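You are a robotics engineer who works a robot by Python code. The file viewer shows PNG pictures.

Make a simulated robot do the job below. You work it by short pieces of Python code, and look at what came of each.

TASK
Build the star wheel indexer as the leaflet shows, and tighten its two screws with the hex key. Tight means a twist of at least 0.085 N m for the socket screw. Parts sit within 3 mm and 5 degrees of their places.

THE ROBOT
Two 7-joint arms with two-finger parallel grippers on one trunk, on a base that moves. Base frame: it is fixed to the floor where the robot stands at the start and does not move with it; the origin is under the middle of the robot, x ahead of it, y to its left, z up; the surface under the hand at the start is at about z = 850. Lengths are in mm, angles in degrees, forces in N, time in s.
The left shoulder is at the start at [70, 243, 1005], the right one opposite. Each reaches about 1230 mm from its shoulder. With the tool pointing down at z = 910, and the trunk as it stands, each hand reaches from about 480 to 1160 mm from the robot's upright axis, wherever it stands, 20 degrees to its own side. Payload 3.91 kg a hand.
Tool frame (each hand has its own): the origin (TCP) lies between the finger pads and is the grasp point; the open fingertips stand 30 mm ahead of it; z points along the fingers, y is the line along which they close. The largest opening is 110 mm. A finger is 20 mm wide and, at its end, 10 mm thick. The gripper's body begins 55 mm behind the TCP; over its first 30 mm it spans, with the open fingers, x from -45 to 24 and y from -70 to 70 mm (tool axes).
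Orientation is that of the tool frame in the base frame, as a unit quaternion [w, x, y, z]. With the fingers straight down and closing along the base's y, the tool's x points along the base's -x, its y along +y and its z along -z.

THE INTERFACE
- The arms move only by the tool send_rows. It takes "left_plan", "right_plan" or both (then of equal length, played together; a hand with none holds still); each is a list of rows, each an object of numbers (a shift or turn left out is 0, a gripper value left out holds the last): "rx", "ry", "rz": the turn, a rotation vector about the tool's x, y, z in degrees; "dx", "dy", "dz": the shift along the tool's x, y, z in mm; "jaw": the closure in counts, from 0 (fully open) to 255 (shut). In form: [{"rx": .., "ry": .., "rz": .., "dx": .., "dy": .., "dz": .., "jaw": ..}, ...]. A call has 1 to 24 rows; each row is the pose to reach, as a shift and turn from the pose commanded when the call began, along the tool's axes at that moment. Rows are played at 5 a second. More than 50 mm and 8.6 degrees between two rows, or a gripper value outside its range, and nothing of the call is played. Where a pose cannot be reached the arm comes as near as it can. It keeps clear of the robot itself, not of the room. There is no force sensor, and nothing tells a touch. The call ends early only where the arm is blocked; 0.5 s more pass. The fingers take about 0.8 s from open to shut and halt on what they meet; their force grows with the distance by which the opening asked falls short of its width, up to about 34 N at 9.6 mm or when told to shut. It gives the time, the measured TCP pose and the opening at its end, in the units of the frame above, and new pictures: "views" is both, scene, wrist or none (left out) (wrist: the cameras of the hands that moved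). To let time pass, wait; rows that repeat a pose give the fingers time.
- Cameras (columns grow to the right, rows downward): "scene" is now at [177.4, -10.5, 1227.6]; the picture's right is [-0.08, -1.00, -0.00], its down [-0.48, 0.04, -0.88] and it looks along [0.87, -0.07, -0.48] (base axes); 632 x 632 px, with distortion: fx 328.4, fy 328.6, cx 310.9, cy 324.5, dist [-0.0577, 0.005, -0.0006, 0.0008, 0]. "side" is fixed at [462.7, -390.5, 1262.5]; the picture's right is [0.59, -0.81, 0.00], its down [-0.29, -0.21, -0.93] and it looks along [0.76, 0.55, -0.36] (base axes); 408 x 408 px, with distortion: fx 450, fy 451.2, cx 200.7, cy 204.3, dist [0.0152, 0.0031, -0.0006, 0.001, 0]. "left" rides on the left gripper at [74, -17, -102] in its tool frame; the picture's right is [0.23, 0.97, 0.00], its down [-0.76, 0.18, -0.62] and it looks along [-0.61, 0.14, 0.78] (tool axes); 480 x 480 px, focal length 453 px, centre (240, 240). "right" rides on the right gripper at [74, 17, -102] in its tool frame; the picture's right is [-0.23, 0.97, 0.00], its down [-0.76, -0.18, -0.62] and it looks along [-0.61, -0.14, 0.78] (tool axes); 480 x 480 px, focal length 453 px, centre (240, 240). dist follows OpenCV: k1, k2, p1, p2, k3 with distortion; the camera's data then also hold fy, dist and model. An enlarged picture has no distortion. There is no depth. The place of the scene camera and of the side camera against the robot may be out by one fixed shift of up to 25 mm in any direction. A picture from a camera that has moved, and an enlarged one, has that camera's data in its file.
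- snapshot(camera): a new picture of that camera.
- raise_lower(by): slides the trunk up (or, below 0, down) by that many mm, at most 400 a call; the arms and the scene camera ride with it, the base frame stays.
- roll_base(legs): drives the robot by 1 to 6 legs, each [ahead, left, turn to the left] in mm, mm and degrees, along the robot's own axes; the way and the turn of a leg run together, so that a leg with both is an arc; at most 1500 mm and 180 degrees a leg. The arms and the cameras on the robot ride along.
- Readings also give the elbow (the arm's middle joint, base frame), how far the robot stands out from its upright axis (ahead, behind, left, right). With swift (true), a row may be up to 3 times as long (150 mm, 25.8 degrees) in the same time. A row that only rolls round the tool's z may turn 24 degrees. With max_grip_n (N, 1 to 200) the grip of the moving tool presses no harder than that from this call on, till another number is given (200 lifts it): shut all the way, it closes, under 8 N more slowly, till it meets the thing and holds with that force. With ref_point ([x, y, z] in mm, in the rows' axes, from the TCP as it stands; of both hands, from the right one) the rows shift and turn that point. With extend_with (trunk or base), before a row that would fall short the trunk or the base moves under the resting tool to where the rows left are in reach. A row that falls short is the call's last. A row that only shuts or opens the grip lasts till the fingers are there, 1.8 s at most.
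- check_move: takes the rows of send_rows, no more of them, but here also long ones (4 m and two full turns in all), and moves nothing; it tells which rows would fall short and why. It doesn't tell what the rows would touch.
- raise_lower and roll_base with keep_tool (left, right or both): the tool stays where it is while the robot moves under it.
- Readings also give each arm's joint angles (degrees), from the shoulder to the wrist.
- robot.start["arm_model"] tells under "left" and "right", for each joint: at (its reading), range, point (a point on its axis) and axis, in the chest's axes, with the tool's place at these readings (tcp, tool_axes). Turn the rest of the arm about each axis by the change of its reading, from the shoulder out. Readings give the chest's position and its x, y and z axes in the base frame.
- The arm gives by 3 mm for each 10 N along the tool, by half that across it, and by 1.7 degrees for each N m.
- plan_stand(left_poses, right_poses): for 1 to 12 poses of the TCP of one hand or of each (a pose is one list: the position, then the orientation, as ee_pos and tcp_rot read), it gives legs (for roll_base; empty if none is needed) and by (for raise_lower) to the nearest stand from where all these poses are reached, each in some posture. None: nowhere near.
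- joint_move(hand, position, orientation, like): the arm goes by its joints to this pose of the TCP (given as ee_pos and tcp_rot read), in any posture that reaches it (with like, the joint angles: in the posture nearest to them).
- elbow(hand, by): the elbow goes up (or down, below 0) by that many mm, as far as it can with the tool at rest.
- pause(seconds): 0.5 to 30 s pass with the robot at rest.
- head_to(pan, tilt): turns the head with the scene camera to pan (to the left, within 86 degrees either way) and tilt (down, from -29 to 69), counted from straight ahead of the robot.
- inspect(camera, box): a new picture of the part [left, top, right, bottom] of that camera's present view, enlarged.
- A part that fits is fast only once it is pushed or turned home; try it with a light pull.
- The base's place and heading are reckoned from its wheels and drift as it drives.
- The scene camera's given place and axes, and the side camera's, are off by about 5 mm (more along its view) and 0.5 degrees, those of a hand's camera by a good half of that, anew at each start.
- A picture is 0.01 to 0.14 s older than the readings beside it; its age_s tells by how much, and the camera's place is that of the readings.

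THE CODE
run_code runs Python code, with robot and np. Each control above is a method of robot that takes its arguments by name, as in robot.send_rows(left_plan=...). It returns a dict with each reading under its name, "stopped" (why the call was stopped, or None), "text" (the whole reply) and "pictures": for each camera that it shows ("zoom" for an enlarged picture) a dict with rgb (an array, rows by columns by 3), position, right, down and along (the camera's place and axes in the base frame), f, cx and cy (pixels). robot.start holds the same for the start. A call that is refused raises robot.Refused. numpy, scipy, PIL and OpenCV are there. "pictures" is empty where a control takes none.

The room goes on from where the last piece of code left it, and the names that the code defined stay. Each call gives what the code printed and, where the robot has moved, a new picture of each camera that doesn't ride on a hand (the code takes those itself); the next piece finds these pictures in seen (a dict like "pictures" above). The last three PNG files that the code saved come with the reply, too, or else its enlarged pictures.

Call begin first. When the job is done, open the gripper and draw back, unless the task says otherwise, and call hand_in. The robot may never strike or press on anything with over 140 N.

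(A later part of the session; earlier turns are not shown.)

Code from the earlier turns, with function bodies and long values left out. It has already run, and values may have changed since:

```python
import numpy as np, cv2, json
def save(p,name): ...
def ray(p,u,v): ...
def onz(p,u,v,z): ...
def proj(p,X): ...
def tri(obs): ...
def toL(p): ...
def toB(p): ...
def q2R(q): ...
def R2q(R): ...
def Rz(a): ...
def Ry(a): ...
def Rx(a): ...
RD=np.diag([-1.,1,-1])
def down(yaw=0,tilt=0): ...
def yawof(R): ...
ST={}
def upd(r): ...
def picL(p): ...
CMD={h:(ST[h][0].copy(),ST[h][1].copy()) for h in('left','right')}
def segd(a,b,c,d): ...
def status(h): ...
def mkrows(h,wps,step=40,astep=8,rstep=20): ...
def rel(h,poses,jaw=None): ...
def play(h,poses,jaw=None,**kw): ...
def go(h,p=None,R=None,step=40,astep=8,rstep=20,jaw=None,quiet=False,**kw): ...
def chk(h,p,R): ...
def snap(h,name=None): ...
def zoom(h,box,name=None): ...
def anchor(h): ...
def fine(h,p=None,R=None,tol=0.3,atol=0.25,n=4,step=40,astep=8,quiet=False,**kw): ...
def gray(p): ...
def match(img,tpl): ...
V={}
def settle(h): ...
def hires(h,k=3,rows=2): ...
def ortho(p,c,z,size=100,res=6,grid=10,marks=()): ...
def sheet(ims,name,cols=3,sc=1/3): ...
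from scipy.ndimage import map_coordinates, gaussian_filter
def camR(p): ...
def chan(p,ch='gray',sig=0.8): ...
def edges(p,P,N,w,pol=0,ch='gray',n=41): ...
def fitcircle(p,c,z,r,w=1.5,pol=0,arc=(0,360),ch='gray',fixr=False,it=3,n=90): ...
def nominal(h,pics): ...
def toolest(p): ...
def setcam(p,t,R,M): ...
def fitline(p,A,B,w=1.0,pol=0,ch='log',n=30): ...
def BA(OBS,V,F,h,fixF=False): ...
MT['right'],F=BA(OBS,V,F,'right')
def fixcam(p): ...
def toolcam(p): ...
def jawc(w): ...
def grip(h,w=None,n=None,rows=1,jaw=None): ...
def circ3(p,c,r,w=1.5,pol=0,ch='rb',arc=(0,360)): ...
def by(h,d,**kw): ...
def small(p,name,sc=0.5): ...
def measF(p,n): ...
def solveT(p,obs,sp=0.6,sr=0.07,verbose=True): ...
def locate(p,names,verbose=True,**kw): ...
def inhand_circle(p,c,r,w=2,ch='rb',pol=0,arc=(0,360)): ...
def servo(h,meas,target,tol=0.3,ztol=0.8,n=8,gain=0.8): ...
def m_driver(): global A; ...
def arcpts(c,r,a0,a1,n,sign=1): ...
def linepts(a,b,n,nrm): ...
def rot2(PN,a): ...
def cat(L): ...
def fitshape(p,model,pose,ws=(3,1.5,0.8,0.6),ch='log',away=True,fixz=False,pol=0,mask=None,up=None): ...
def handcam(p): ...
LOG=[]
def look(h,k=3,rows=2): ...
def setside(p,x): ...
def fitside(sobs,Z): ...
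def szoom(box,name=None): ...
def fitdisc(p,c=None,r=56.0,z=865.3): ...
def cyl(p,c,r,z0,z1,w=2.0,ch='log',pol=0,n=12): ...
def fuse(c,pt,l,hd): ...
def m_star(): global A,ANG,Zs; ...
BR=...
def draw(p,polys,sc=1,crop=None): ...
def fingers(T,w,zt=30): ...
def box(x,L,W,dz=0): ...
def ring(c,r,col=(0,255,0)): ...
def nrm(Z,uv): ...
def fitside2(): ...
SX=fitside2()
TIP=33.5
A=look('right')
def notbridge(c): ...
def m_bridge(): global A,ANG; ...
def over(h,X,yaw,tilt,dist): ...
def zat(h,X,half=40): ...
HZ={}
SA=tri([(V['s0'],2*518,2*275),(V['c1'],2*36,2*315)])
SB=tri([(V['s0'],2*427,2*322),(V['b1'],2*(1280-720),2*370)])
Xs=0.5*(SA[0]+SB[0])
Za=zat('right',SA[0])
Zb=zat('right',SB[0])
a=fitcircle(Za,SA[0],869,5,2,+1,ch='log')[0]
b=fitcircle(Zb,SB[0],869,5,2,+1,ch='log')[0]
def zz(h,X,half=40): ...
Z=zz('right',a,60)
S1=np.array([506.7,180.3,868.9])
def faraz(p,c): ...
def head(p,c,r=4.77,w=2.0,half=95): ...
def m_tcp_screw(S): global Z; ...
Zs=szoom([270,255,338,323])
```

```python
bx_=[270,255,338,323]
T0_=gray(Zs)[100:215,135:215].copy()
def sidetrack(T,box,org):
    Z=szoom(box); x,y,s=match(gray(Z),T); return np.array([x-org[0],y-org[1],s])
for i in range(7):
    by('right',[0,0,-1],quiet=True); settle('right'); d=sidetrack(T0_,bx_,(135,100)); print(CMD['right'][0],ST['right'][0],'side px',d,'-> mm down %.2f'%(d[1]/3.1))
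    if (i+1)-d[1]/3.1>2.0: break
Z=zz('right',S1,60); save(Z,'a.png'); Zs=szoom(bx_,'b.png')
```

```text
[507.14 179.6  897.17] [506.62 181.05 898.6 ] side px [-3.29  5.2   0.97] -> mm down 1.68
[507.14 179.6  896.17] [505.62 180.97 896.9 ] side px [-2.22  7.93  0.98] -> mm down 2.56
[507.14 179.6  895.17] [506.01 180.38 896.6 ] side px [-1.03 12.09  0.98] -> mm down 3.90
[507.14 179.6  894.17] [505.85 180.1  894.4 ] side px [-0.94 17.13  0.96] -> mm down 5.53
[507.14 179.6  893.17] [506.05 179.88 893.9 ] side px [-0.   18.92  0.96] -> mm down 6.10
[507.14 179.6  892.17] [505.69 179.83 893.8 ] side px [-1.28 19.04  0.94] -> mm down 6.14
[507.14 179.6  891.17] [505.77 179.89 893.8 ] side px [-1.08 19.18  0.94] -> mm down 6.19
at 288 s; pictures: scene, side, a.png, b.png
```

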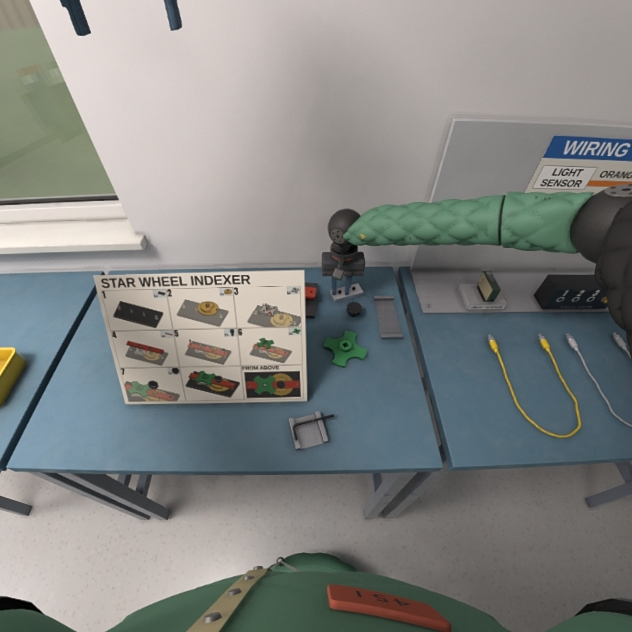

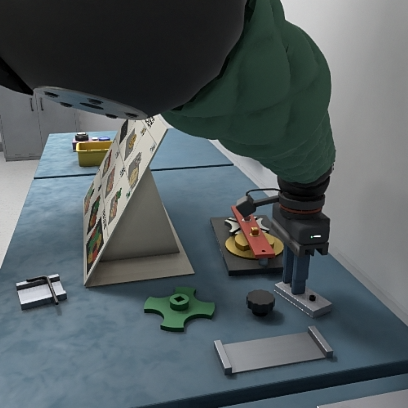

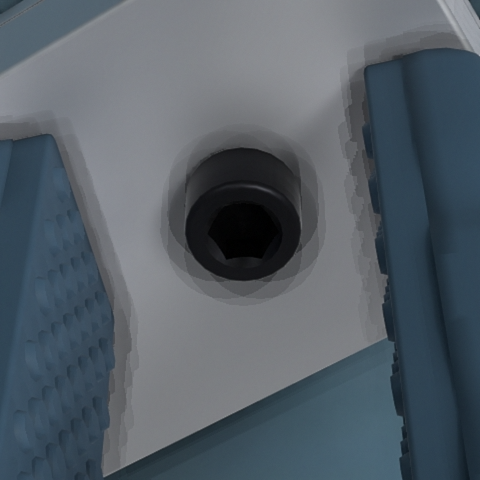

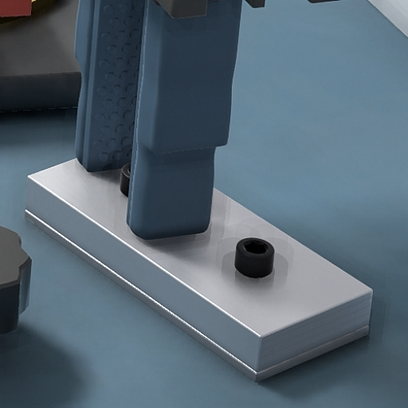

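```python
TIP=30.5
def rel_head(zrel,guess=(0,0)):
    global Z
    settle('right'); p=fixcam(snap('right')); t,R=p['T']; Z=zz('right',t+R@RD@np.array([*guess,zrel]),60); hc=handcam(Z)
    return head(hc,np.array([*guess,zrel]))
print('in contact',rel_head(-24.5))
by('right',[0.5,0,3.3],quiet=True)
for i in range(4):
    settle('right'); d=sidetrack(T0_,bx_,(135,100)); gap=(19.1-d[1])/3.1
    c,e=rel_head(-24.5-gap); print('gap %.2f'%gap,c,e,CMD['right'][0])
    if np.linalg.norm(c[:2])<0.4 and 0.2<gap<1.2: break
    by('right',[c[0]*.8,c[1]*.8,(0.7-gap)*.8],quiet=True)
save(Z,'a.png')
```

```text
in contact (array([ -0.5 ,   1.01, -24.5 ]), 0.039)
gap 0.53 [ -0.36   1.05 -25.03] 0.031 [507.64 179.6  894.47]
gap 1.67 [ -0.15   0.13 -26.17] 0.028 [507.35 180.44 894.61]
gap 1.65 [ -0.    -0.8  -26.15] 0.021 [507.22 180.54 893.83]
gap 0.31 [  0.08   0.37 -24.81] 0.032 [507.22 179.9  893.07]
at 295 s; pictures: scene, side, a.png
```

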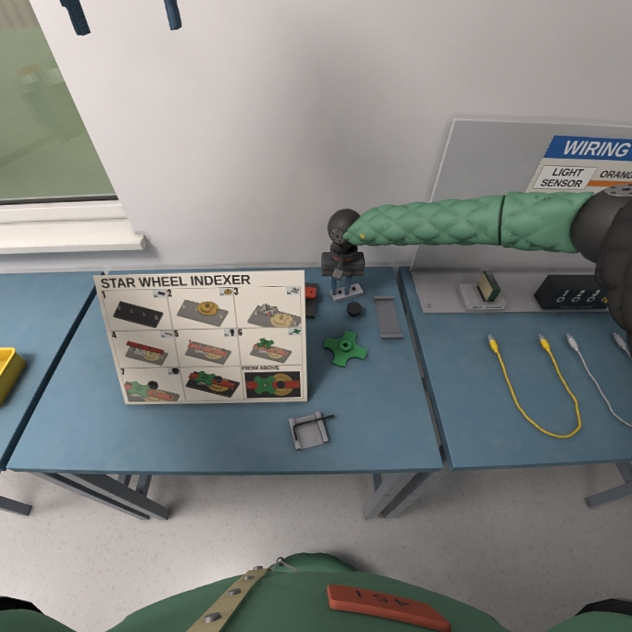

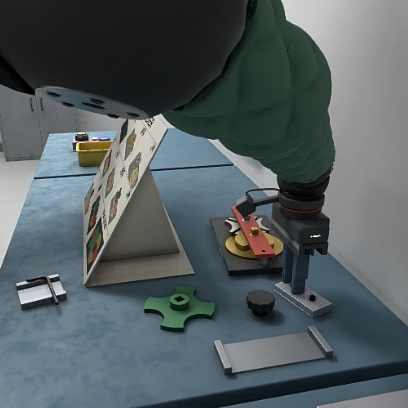

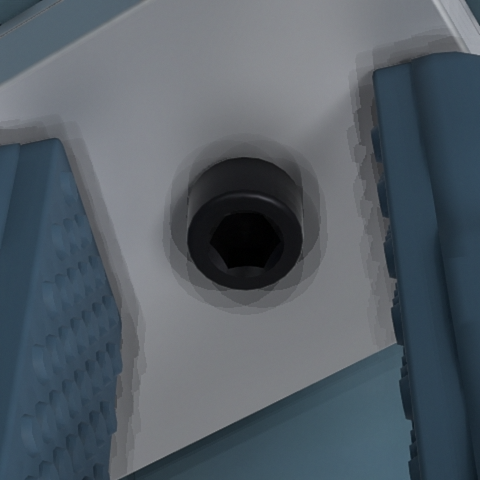

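```python
grip('right',12,n=8); grip('right',0,n=15,rows=5)
by('right',[0,0,6],step=2,quiet=True); by('right',[0,0,12],step=4,quiet=True); by('right',[0,0,32],step=15)
c,e=rel_head(-25); print(c,e); save(Z,'a.png')
Zs=szoom([270,235,338,303],'b.png')
```

```text
right width 13.2 
right width 8.9 
right p [505.21 180.07 943.3 ] yaw 0.0 z [-0. -0. -1.] | meas-cmd [-2.01  0.17  0.23] [-0.15  0.07  0.03] | w 8.9 J [86.3, 28.0, -108.0, 86.0, -92.7, 69.9, -121.6] elb [ 218. -196. 1314.] clr 226 t 300.4 
[  1.16  -0.08 -25.  ] 0.027
at 301 s; pictures: scene, side, a.png, b.png
```

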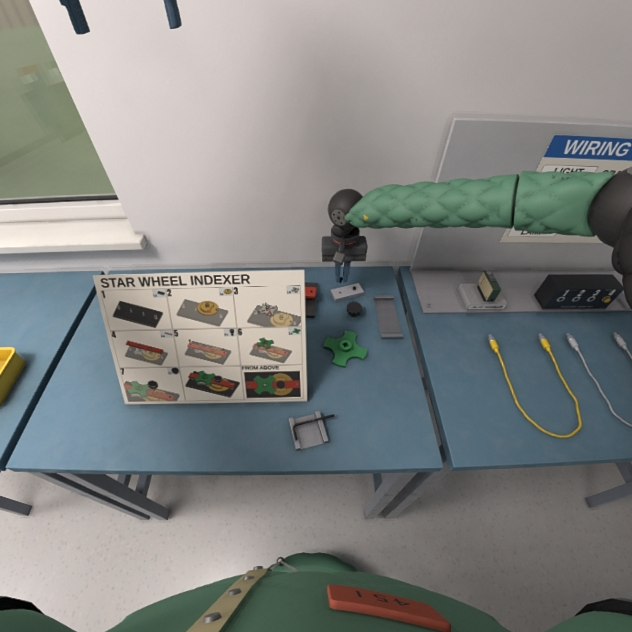

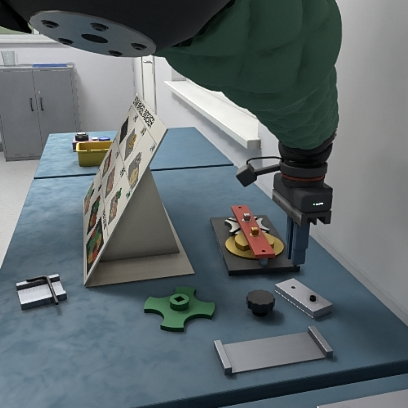

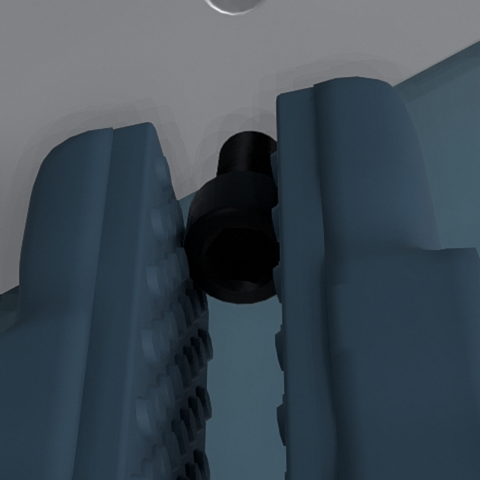

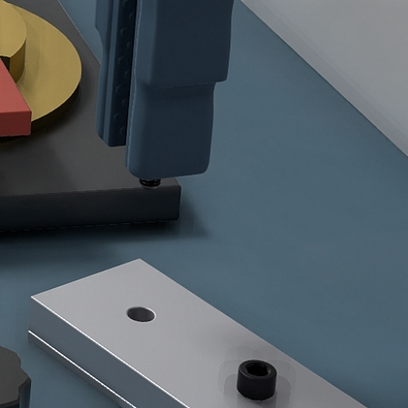

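```python
go('right',[480,120,1000],quiet=True); go('right',[300,-60,1180],down(-13.4,0))
def sz_at(X,half=34,name=None):
    p=setside(picL(seen['side']),SX); u,v=proj(p,X); u=int(np.clip(u,half,408-half)); v=int(np.clip(v,half,408-half))
    return szoom([u-half,v-half,u+half,v+half],name)
ims=[];SZ=[]
for y in(-13.4,-103.4,-193.4):
    go('right',None,down(y,0)); settle('right'); Zq=sz_at([300,-60,1150]); SZ.append(Zq); ims.append(Zq)
sheet(ims,'a.png',3,1)
```

```text
right p [ 299.39  -57.84 1181.1 ] yaw -13.4 z [-0.  0. -1.] | meas-cmd [-0.61  2.16  1.1 ] [ 0.08  0.14 -0.02] | w 8.9 J [104.4, 64.9, -104.8, 122.2, -85.9, 85.1, -110.8] elb [ -22. -449. 1415.] clr 424 t 304.9 
right p [ 298.94  -59.3  1180.3 ] yaw -13.4 z [-0.  0. -1.] | meas-cmd [-1.06  0.7   0.3 ] [ 0.08  0.14 -0.02] | w 8.9 J [104.4, 64.9, -104.8, 122.3, -86.0, 85.1, -110.8] elb [ -22. -449. 1415.] clr 424 t 306.0 
right p [ 299.49  -59.62 1179.6 ] yaw -103.2 z [-0.    0.01 -1.  ] | meas-cmd [-0.51  0.38 -0.4 ] [0.37 0.18 0.18] | w 8.9 J [104.8, 64.9, -105.7, 122.2, -86.1, 84.5, -21.0] elb [ -25. -449. 1420.] clr 425 t 307.9 
right p [ 299.12  -59.81 1179.2 ] yaw 166.9 z [ 0.  0. -1.] | meas-cmd [-0.88  0.19 -0.8 ] [ 0.17 -0.19  0.28] | w 8.9 J [107.6, 64.6, -108.6, 122.3, -85.5, 83.4, 68.8] elb [ -23. -445. 1425.] clr 424 t 309.9
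at 310 s; pictures: scene, side, a.png
```

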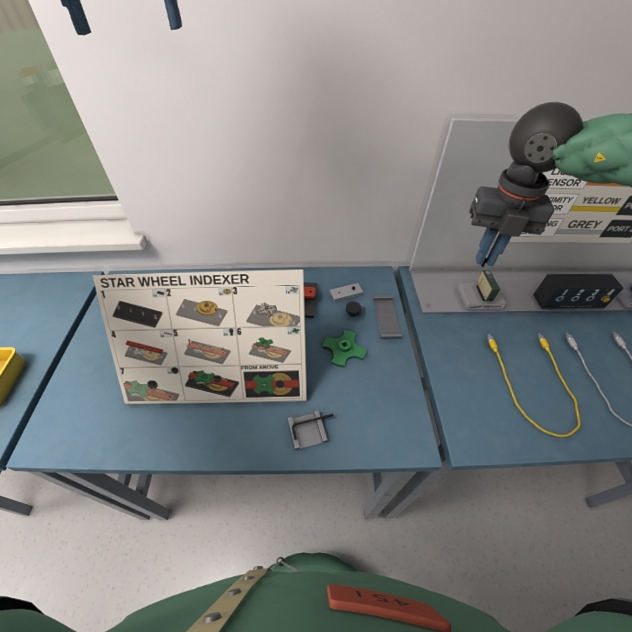

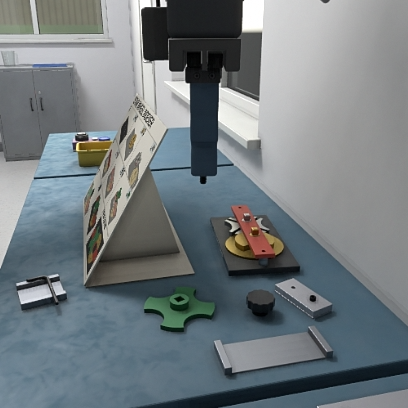

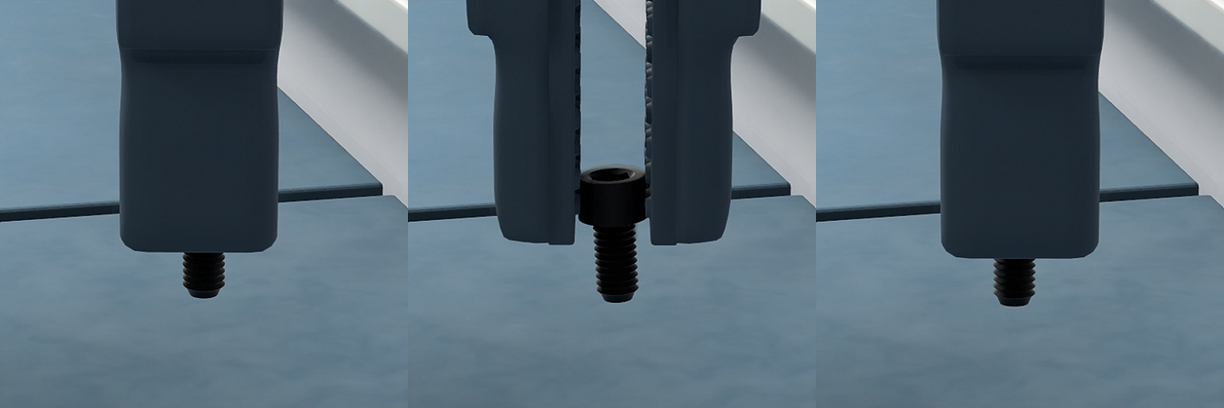

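```python
HOLE={}
for n in('postL','postR'):
    Zq=HZ[n]; c,r,e=fitcircle(Zq,F[n],887.2,3.75,1.5,+1,ch='rg'); c2,r2,e2=fitcircle(Zq,c+Rz(0)@[0,0.85,0],879.2,3.1,0.7,+1,ch='log',arc=(150,390))
    print(n,'bridge hole',c,r,e,'post hole',c2,r2,e2,'post-bridge',c2-c); HOLE[n]=np.r_[F[n][:2]-(c2-c)[:2],887.2]
print(HOLE)
TIPT=np.array([-0.8,0.75,40.9])
go('right',[440,100,1020],down(-22,0),quiet=True)
R=down(-22,0); tgt=np.r_[F['postR'][:2],897]
go('right',tgt-R@TIPT+[0,0,40],R,quiet=True); go('right',tgt-R@TIPT,R,step=12)
settle('right'); Z=zz('right',HOLE['postR'],60); save(Z,'a.png'); Zs=sz_at(HOLE['postR'],name='b.png')
```

```text
postL bridge hole [506.41 472.79 887.2 ] 3.61 0.011 post hole [506.7 473.4 879.2] 3.02 0.098 post-bridge [ 0.3   0.61 -8.  ]
postR bridge hole [485.32 263.43 887.2 ] 3.61 0.011 post hole [485.38 264.22 879.2 ] 2.91 0.008 post-bridge [ 0.06  0.79 -8.  ]
{'postL': array([506.14, 472.28, 887.2 ]), 'postR': array([484.89, 264.06, 887.2 ])}
right p [483.28 266.28 937.8 ] yaw -21.9 z [ 0.  0. -1.] | meas-cmd [-0.65  1.82 -0.1 ] [ 0.02 -0.11  0.06] | w 8.8 J [86.4, 21.6, -109.1, 86.0, -92.7, 69.1, -93.0] elb [ 238. -144. 1317.] clr 168 t 319.4
at 320 s; pictures: scene, side, a.png, b.png
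```

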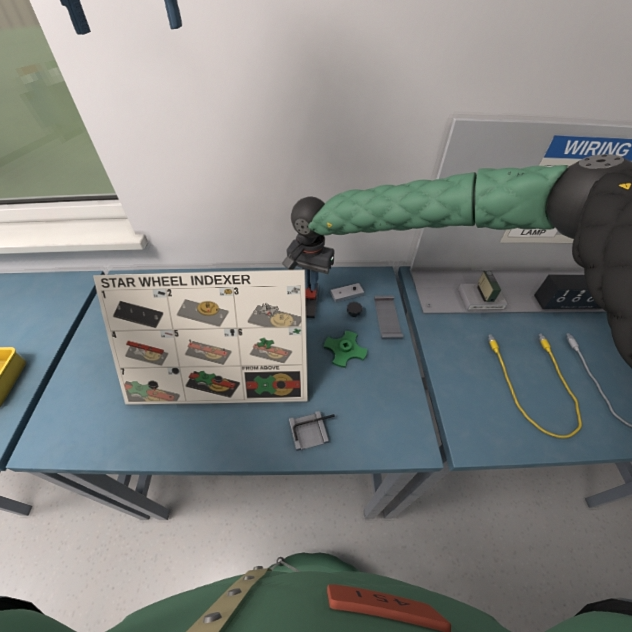

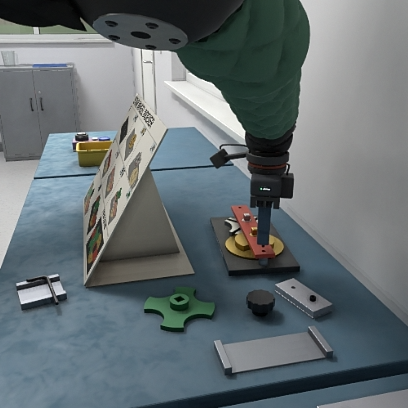

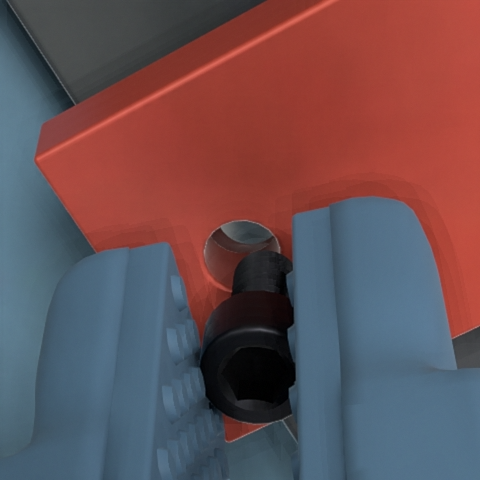

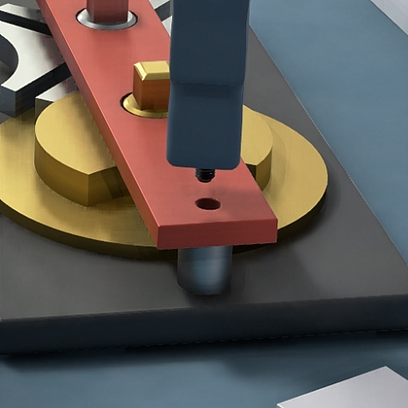

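```python
BPOSE=np.r_[0.5*(HOLE['postL']+HOLE['postR']),0]; d=HOLE['postL']-HOLE['postR']; BPOSE[3]=np.degrees(np.arctan2(d[1],d[0])); print(BPOSE,np.linalg.norm(d))
def bridgefix(p):
    """offset that moves this picture's coordinates onto the map, from the bridge's outline"""
    x,e=fitshape(p,BR,BPOSE,ws=(2.5,1.2,0.6),ch='rg',pol=-1); return x,e
def holefrom(x,n): return x[:3]+Rz(x[3])@[104.65 if n=='postL' else -104.65,0,0]
def m_screw(n,useside=True):
    global A,Zs
    A=look('right'); x,e=bridgefix(A); t,R=A['T']; h=holefrom(x,n); c=t+R@TIPT+(HOLE[n]-h)
    Zs=sz_at(HOLE[n]); 
    if 'sh'+n not in ST: ST['sh'+n]=fitcircle(Zs,HOLE[n],887.2,3.6,1.5,+1,ch='rg',fixr=True)[0]-HOLE[n]; print('side hole offset',ST['sh'+n])
    s=cyl(Zs,c+ST['sh'+n],2.85,max(c[2]+1.3,888),max(c[2]+3.2,889),1.5,pol=+1,n=8); d=(s[0]-ST['sh'+n][:2]-c[:2])@s[1]
    print('   bridge',x,e,'hand-based tip',c,'side-hand %.2f'%d,s[2:])
    if useside: c=fuse(c,s[0]-ST['sh'+n][:2],s[1],R[:,0])
    return c
servo('right',lambda:m_screw('postR'),[F['postR'][0],F['postR'][1]-0.3,890],tol=0.3,n=7)
Z=zz('right',HOLE['postR'],60); sheet([Z,Zs],'a.png',2,1)
```

```text
[495.51 368.17 887.2   84.17] 209.29162389814744
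side hole offset [-0.3  -0.19  0.  ]
   bridge [496.23 367.35 887.56  84.17] (0.059, 43, 59) hand-based tip [483.8  267.82 896.79] side-hand 0.84 (np.float64(2.99), 1.37)
0 at [484.58 267.51 896.79] err [ 0.37 -2.95 -6.79] cmd [483.93 264.46 937.9 ]
   bridge [496.3  366.85 887.62  84.15] (0.062, 40, 55) hand-based tip [484.69 264.56 890.15] side-hand -0.46 (np.float64(3.46), 1.78)
1 at [484.27 264.73 890.15] err [ 0.68 -0.18 -0.15] cmd [484.3  261.5  931.11]
   bridge [496.31 366.82 887.67  84.15] (0.055, 42, 56) hand-based tip [484.69 264.58 890.16] side-hand -1.11 (np.float64(2.89), 1.98)
2 at [483.67 265.   890.16] err [ 1.29 -0.44 -0.16] cmd [484.85 261.36 931.11]
   bridge [496.2  366.29 887.51  84.2 ] (0.053, 43, 55) hand-based tip [486.38 263.81 890.17] side-hand -0.23 (np.float64(2.86), 1.99)
3 at [486.17 263.9  890.17] err [-1.21  0.65 -0.17] cmd [485.87 261.   931.11]
   bridge [496.31 366.51 887.66  84.16] (0.034, 37, 49) hand-based tip [485.29 263.6  889.83] side-hand -0.29 (np.float64(3.32), 1.36)
4 at [485.03 263.7  889.82] err [-0.08  0.85  0.18] cmd [484.9  261.52 931.11]
   bridge [496.27 366.87 887.39  84.2 ] (0.05, 41, 54) hand-based tip [484.68 264.58 889.95] side-hand -0.34 (np.float64(3.07), 1.93)
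5 at [484.37 264.71 889.95] err [ 0.58 -0.15  0.05] cmd [484.84 262.2  931.11]
   bridge [496.23 367.3  887.67  84.27] (0.05, 37, 54) hand-based tip [485.37 264.23 890.01] side-hand 0.24 (np.float64(3.19), 1.34)
6 at [485.6  264.14 890.01] err [-0.65  0.42 -0.01] cmd [485.31 262.08 931.11]
   bridge [496.89 366.65 886.67  84.22] (0.066, 36, 54) hand-based tip [484.54 265.04 889.96] side-hand 0.83 (np.float64(3.11), 1.41)
at 328 s; pictures: scene, side, a.png
```

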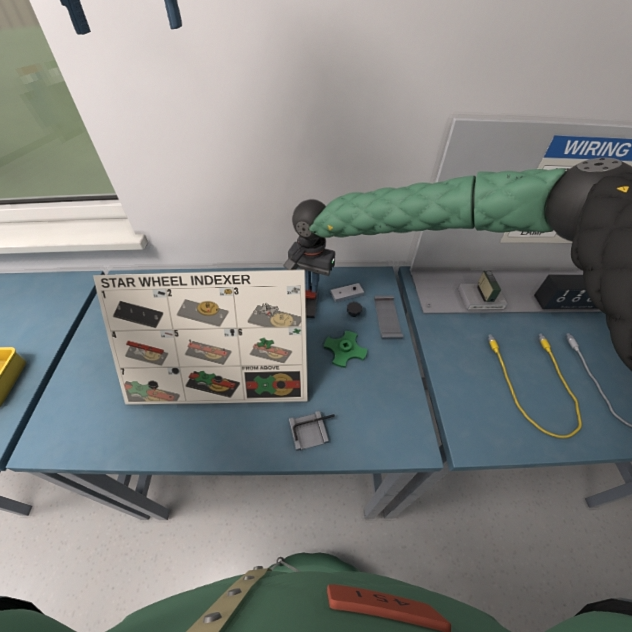

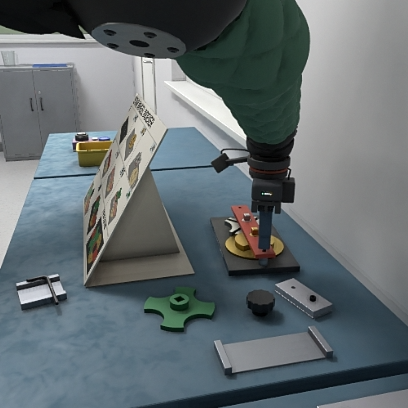

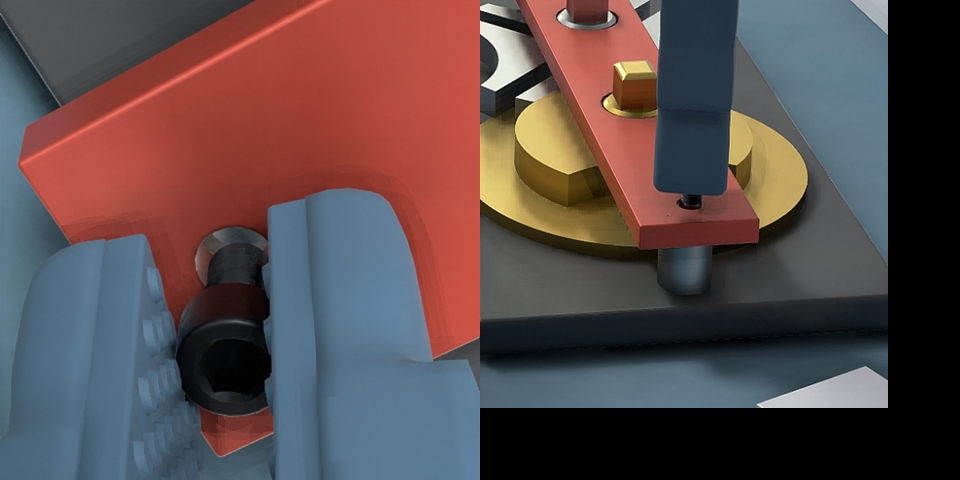

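```python
def m_screw(n):
    global A
    A=look('right'); x,e=bridgefix(A); t,R=A['T']; h=holefrom(x,n); c=t+R@TIPT+(HOLE[n]-h)
    hd,e2=head(handcam(A),np.array([0.8,0,-23.6]),w=1.5,half=70)
    print('   bridge',x,e,'head in hand',hd,e2); return c
c=m_screw('postR'); z0=c[2]; print(c)
for d in (3.5,3,2.5,1.5,1,1,1):
    e=F['postR']-c; e=np.where(np.abs(e[:2])>0.45,e[:2]*0.6,0)
    by('right',[e[0],e[1],-d],step=2,quiet=True); z0-=d; c=m_screw('postR'); print(c,'lag',round(c[2]-z0,2))
    if c[2]-z0>1.5: break
Z=zz('right',HOLE['postR'],60); Zs=sz_at(HOLE['postR']); sheet([Z,Zs],'a.png',2,1)
```

```text
bridge [496.48 366.42 887.29  84.25] (0.081, 36, 56) head in hand [  0.14   0.1  -23.6 ] 0.024
[484.85 265.3  889.34]
   bridge [497.55 367.04 886.97  84.25] (0.043, 35, 48) head in hand [  0.13   0.1  -23.6 ] 0.02
[484.18 264.86 886.4 ] lag 0.56
   bridge [496.18 366.63 887.4   84.14] (0.096, 35, 52) head in hand [  1.3    1.44 -23.6 ] 0.076
[485.66 265.25 883.23] lag 0.39
   bridge [496.64 366.6  887.8   84.28] (0.061, 34, 50) head in hand [  1.07   1.51 -23.6 ] 0.087
[485.56 265.64 882.77] lag 2.42
at 332 s; pictures: scene, side, a.png
```

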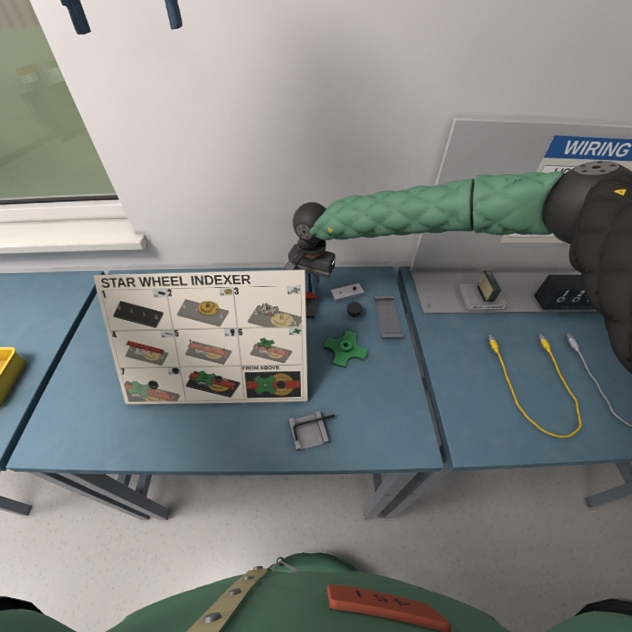

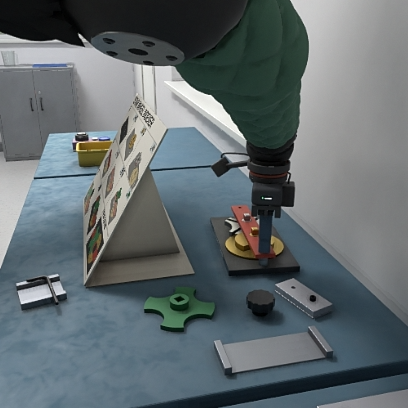

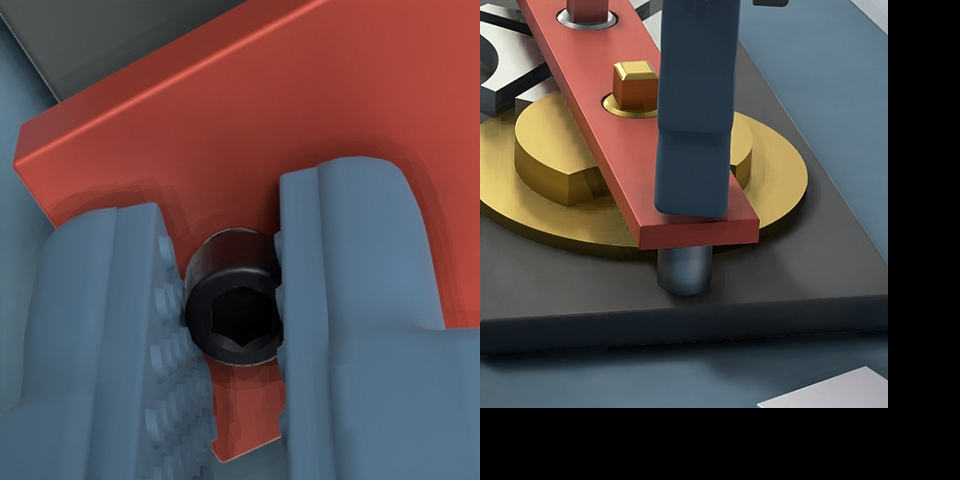

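```python
big=[p for p in LOG if p['rgb'].shape[1]==1440][-4:]
ims=[np.clip((p['rgb'][380:680,600:840]/255.)**0.6*255,0,255).astype(np.uint8) for p in big]
sheet(ims,'a.png',4,1.5); status('right')
ims=[cv2.resize(np.clip((Zq['rgb'][130:330,120:290]/255.)**0.6*255,0,255).astype(np.uint8),None,fx=2.5,fy=2.5,interpolation=cv2.INTER_CUBIC) for Zq in SZ]
sheet(ims,'b.png',3,1)
```

```text
right p [485.54 263.73 924.6 ] yaw -21.9 z [ 0.  0. -1.] | meas-cmd [0.7  1.59 2.49] [ 0.15 -0.21  0.06] | w 8.8 J [85.5, 21.5, -109.3, 85.2, -93.4, 68.2, -93.5] elb [ 238. -143. 1306.] clr 168 t 332.1
at 332 s; pictures: a.png, b.png
```

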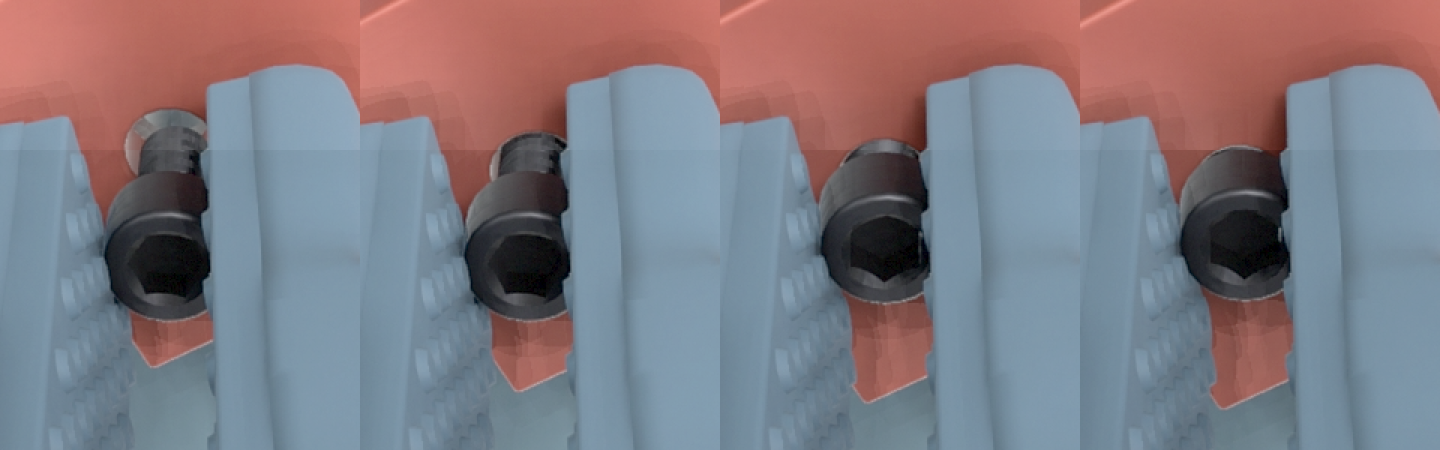

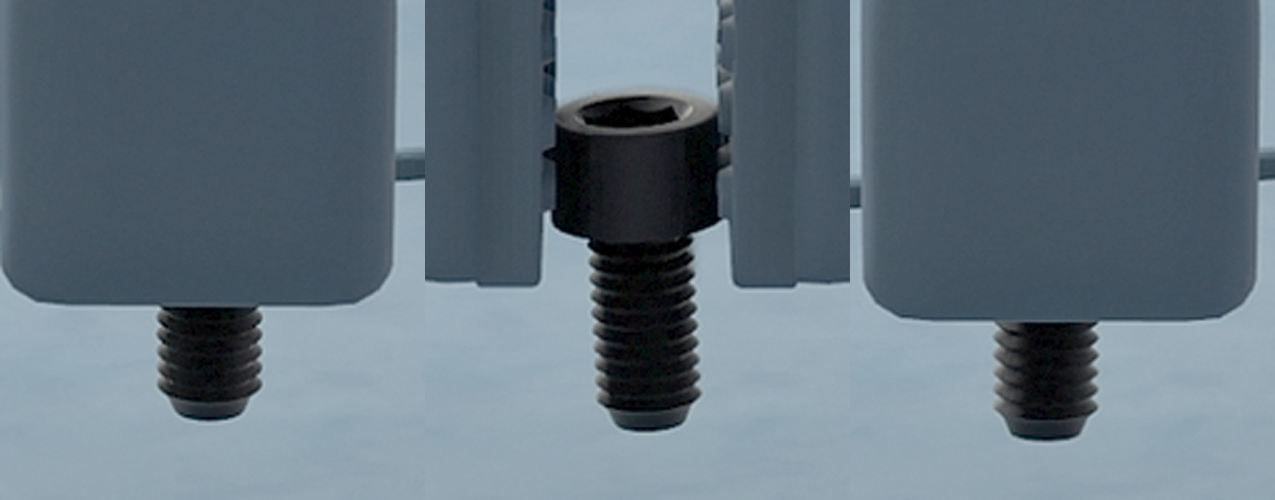

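```python
by('right',[0,0,1.5],quiet=True); grip('right',20,rows=4)
A=look('right'); Z=zz('right',HOLE['postR']+[0,0,5],45)
by('right',[0,0,25],step=10,quiet=True); settle('right'); Z2=zz('right',HOLE['postR']+[0,0,5],40); Zs=sz_at(HOLE['postR'])
def gam(p,g=0.65): return np.clip(((p['rgb'] if isinstance(p,dict) else p)/255.)**g*255,0,255).astype(np.uint8)
sheet([gam(Z),gam(Z2),cv2.resize(gam(Zs)[130:290,128:288],None,fx=3,fy=3,interpolation=cv2.INTER_CUBIC)],'a.png',3,1)
```

```text
right width 19.8
at 336 s; pictures: scene, side, a.png
```

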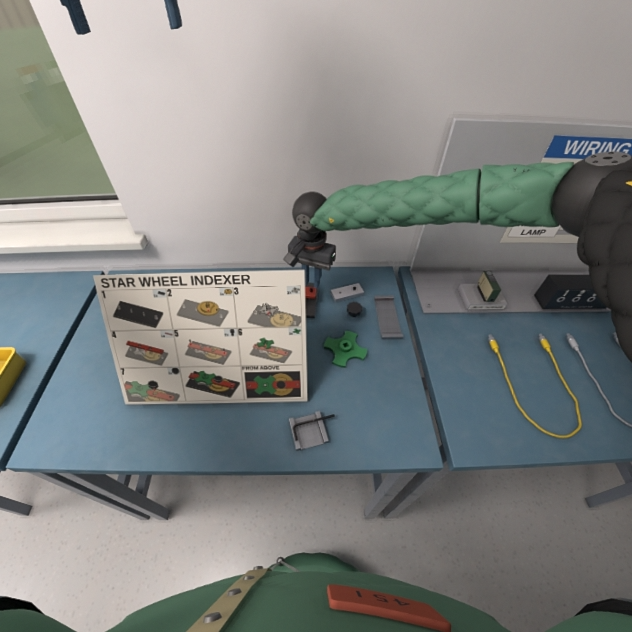

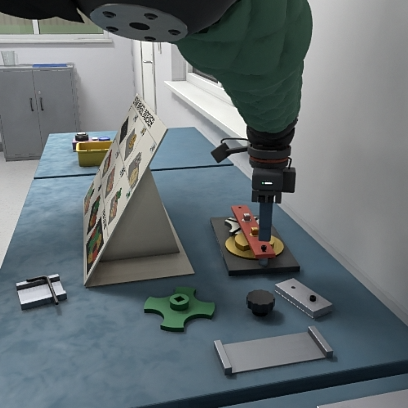

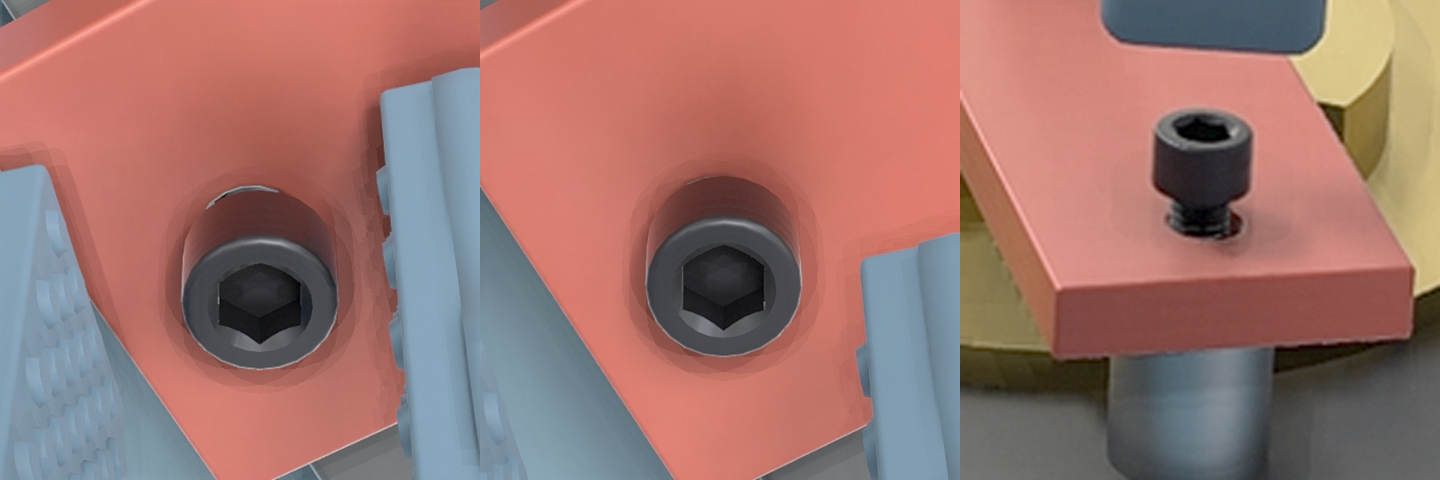

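```python
def head3(Zh,Zs,guess,n):
    """triangulate the head's top centre from a hand picture and a side picture"""
    g=np.array(guess,float); off=ST['sh'+n]
    for it in range(2):
        a,e=head(Zh,g,w=1.5); b,e2=head(Zs,g+off,w=2.5,half=80)
        X,res=tri([(Zh,*proj(Zh,a)),(Zs,*proj(Zs,b-off))]); g=X
    return X,res,e,e2
A=look('right'); x,e=bridgefix(A); dm=HOLE['postR']-holefrom(x,'postR'); print(x,e,dm); A['position']=A['position']+dm
HD=head3(A,Zs,[485,265,897.5],'postR'); print(HD)
SB0={}; SB0['postR']=Zs
def m_tcp_head(S,n):
    global A
    A=look('right'); x,e=bridgefix(A); t,R=A['T']; dm=HOLE[n]-holefrom(x,n)
    c,e2=head(A,S-dm); print('   bridge',x,e,'head',c+dm,e2); return t+dm+(S-c-dm)
go('right',[HD[0][0],HD[0][1],940],down(50,0),quiet=True)
servo('right',lambda:m_tcp_head(HD[0],'postR'),[HD[0][0],HD[0][1],HD[0][2]+TIP-5.0],tol=0.35,ztol=0.6,n=7)
small(A,'a.png'); Zs=sz_at(HOLE['postR'],name='b.png')
```

```text
[495.3  366.49 889.1   84.26] (0.044, 42, 62) [ 0.06  1.7  -1.9 ]
(array([485.32, 265.52, 895.77]), [0.07, 0.07], 0.02, 0.398)
   bridge [495.85 368.51 887.78  84.01] (0.216, 35, 72) head [485.29 265.19 895.77] 0.025
0 at [484.41 266.17 938.89] err [  0.91  -0.66 -17.62] cmd [485.32 265.52 940.  ]
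   bridge [496.33 367.37 888.95  83.69] (0.206, 30, 60) head [484.11 263.88 895.77] 0.286
1 at [486.32 266.9  920.4 ] err [-1.   -1.39  0.87] cmd [486.23 264.86 922.38]
   bridge [495.96 367.3  888.01  84.03] (0.201, 29, 58) head [485.43 265.5  895.77] 0.017
2 at [484.16 264.66 921.93] err [ 1.16  0.86 -0.66] cmd [485.43 263.75 923.08]
   bridge [496.71 368.44 888.57  83.72] (0.196, 31, 61) head [483.99 263.98 895.77] 0.293
3 at [486.71 266.86 921.55] err [-1.39 -1.35 -0.28] cmd [486.36 264.44 922.55]
   bridge [495.66 368.17 889.1   83.84] (0.205, 30, 60) head [485.54 265.33 895.77] 0.024
4 at [484.65 264.63 920.33] err [0.67 0.88 0.94] cmd [485.25 263.36 922.55]
   bridge [495.89 366.83 888.07  84.14] (0.231, 24, 55) head [485.36 265.3  895.77] 0.014
5 at [484.69 264.28 921.72] err [ 0.63  1.24 -0.45] cmd [485.78 264.07 923.3 ]
   bridge [495.71 366.99 888.66  84.07] (0.174, 36, 63) head [485.32 265.54 895.77] 0.023
6 at [485.21 265.88 921.33] err [ 0.11 -0.36 -0.06] cmd [486.29 265.06 922.94]
   bridge [495.66 366.78 888.92  84.1 ] (0.159, 30, 57) head [485.16 265.64 895.77] 0.027
at 346 s; pictures: scene, side, a.png, b.png
```

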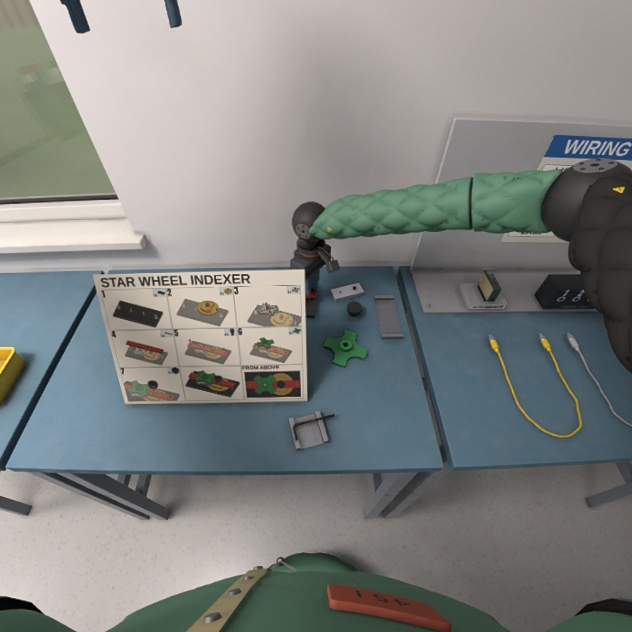

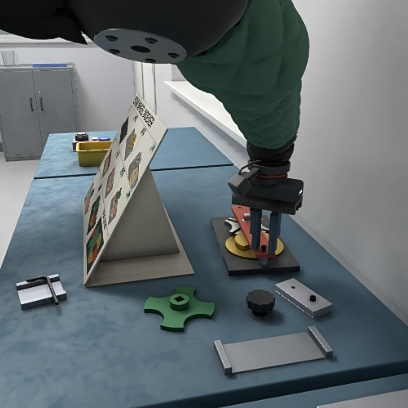

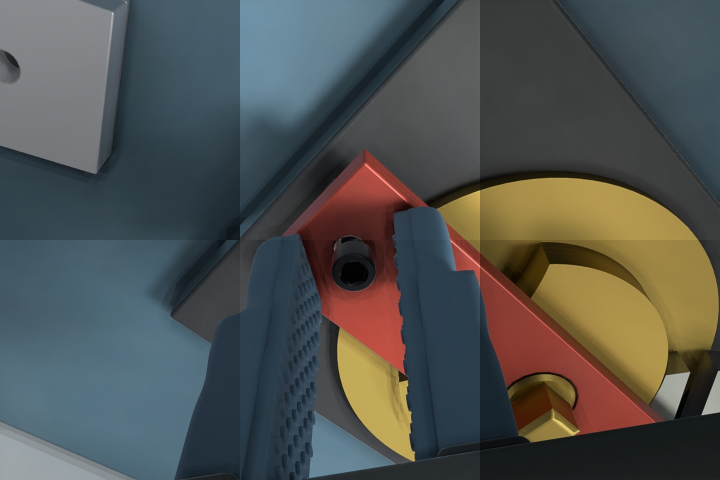

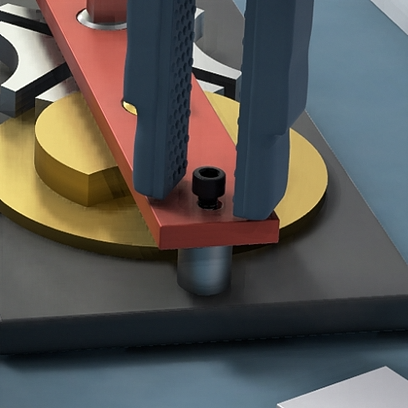

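```python
def hexang(Zh,c):
    """turn of the socket (deg mod 60), from the 6th harmonic round the head's centre"""
    g=chan(Zh,'log',1.0); a=np.radians(np.arange(0,360,3)); best=0
    for r in (2.55,2.7,2.85):
        uv=proj(Zh,np.array(c)+r*np.stack([np.cos(a),np.sin(a),0*a],1)-[0,0,0.4])-0.5
        I=map_coordinates(g,[uv[:,1],uv[:,0]],order=1); best=best+np.mean(-I*np.exp(6j*a))
    return (np.degrees(np.angle(best))/6)%60,abs(best)
def twist(h,ang,dz=0,center=None,step=15,jaw=None,**kw):
    """turn clockwise (seen from above) by ang about a vertical axis"""
    p0,R0=CMD[h]; n=int(np.ceil(abs(ang)/step)); poses=[]
    for i in range(1,n+1):
        Q=Rz(-ang*i/n); p=p0 if center is None else center+Q@(p0-center)
        poses.append((p+[0,0,dz*i/n],Q@R0))
    return play(h,poses,jaw,**kw)
grip('right',13,n=8); grip('right',0,n=8,rows=6)
print(rel_head(-25.4)); Za=Z
by('right',[0,0,-0.8],quiet=True)
ims=[gam(Za)]
for i in range(2):
    twist('right',160,-0.45,step=8); status('right'); print(rel_head(-25.4)); ims.append(gam(Z))
Zs=sz_at(HOLE['postR']); sheet(ims,'a.png',3,1); save(Zs,'b.png')
```

```text
right width 14.1 
right width 9.3 
(array([ -0.28,  -0.19, -25.4 ]), 0.031)
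right p [485.2  265.17 921.1 ] yaw -110.3 z [-0. -0. -1.] | meas-cmd [-1.18  0.4  -0.59] [-0.12  0.22 -0.26] | w 8.8 J [84.1, 21.3, -108.0, 84.4, -94.2, 69.5, -5.6] elb [ 236. -140. 1297.] clr 167 t 354.1 
(array([ -0.46,  -0.9 , -25.4 ]), 0.38)
right p [485.58 264.44 921.4 ] yaw 90.0 z [-0. -0. -1.] | meas-cmd [-0.8  -0.33  0.16] [-0.16  0.2   0.02] | w 8.8 J [81.4, 22.1, -103.9, 84.5, -97.0, 72.1, 154.1] elb [ 231. -143. 1276.] clr 167 t 359.1 
(array([ -1.01,  -0.25, -25.4 ]), 0.347)
at 360 s; pictures: scene, side, a.png, b.png
```

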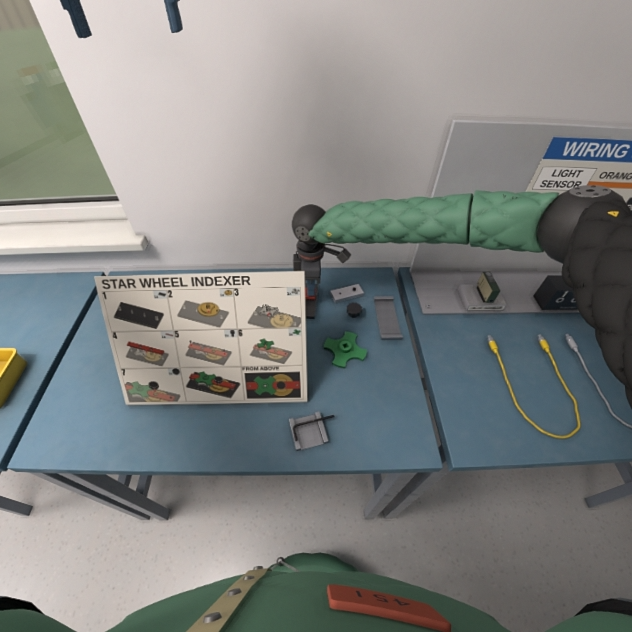

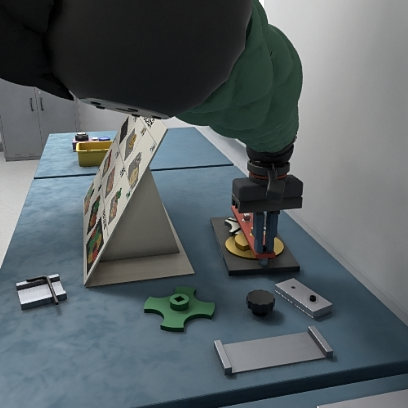

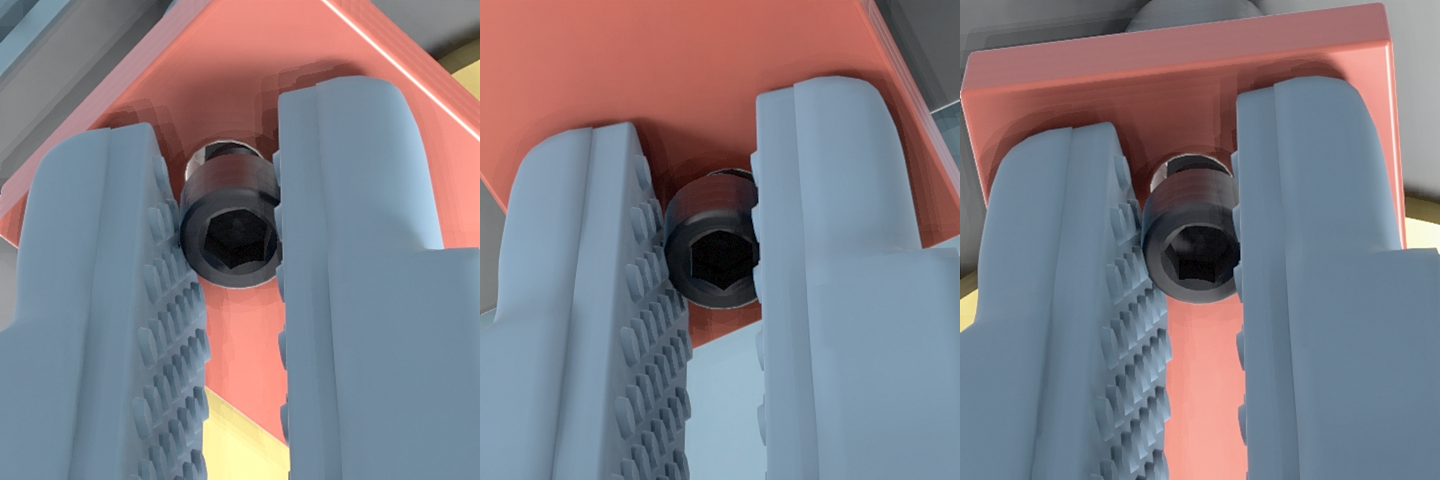

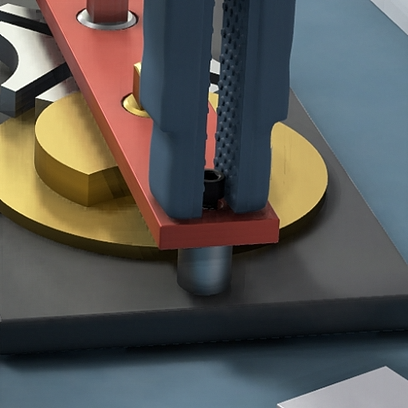

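```python
grip('right',22,rows=4); twist('right',-320,0.5,step=20); status('right')
Zs=sz_at(HOLE['postR'])
def headshift(n,Zs):
    u,v=proj(SB0[n],np.r_[HOLE[n][:2],895]+ST['sh'+n]).astype(int); T=gray(SB0[n])[v-20:v+12,u-20:u+20]
    x,y,s=match(gray(Zs)[v-40:v+40,u-35:u+35],T); return round(x-15,2),round(y-20,2),round(s,2)
print(headshift('postR',Zs))
sheet([cv2.resize(gam(q)[140:260,150:270],None,fx=4,fy=4,interpolation=cv2.INTER_CUBIC) for q in(SB0['postR'],Zs)]+[gam(zz('right',HOLE['postR']+[0,0,8],40))],'a.png',3,1)
```

```text
right width 22.3 
right p [485.17 265.95 922.7 ] yaw 50.1 z [-0. -0. -1.] | meas-cmd [-1.2   1.18  0.96] [-0.08  0.24  0.1 ] | w 22.2 J [85.6, 21.0, -109.6, 84.7, -92.7, 68.4, -165.7] elb [ 244. -138. 1307.] clr 168 t 364.3 
(np.float32(-0.04), np.float32(2.32), 0.96)
at 364 s; pictures: scene, side, a.png
```

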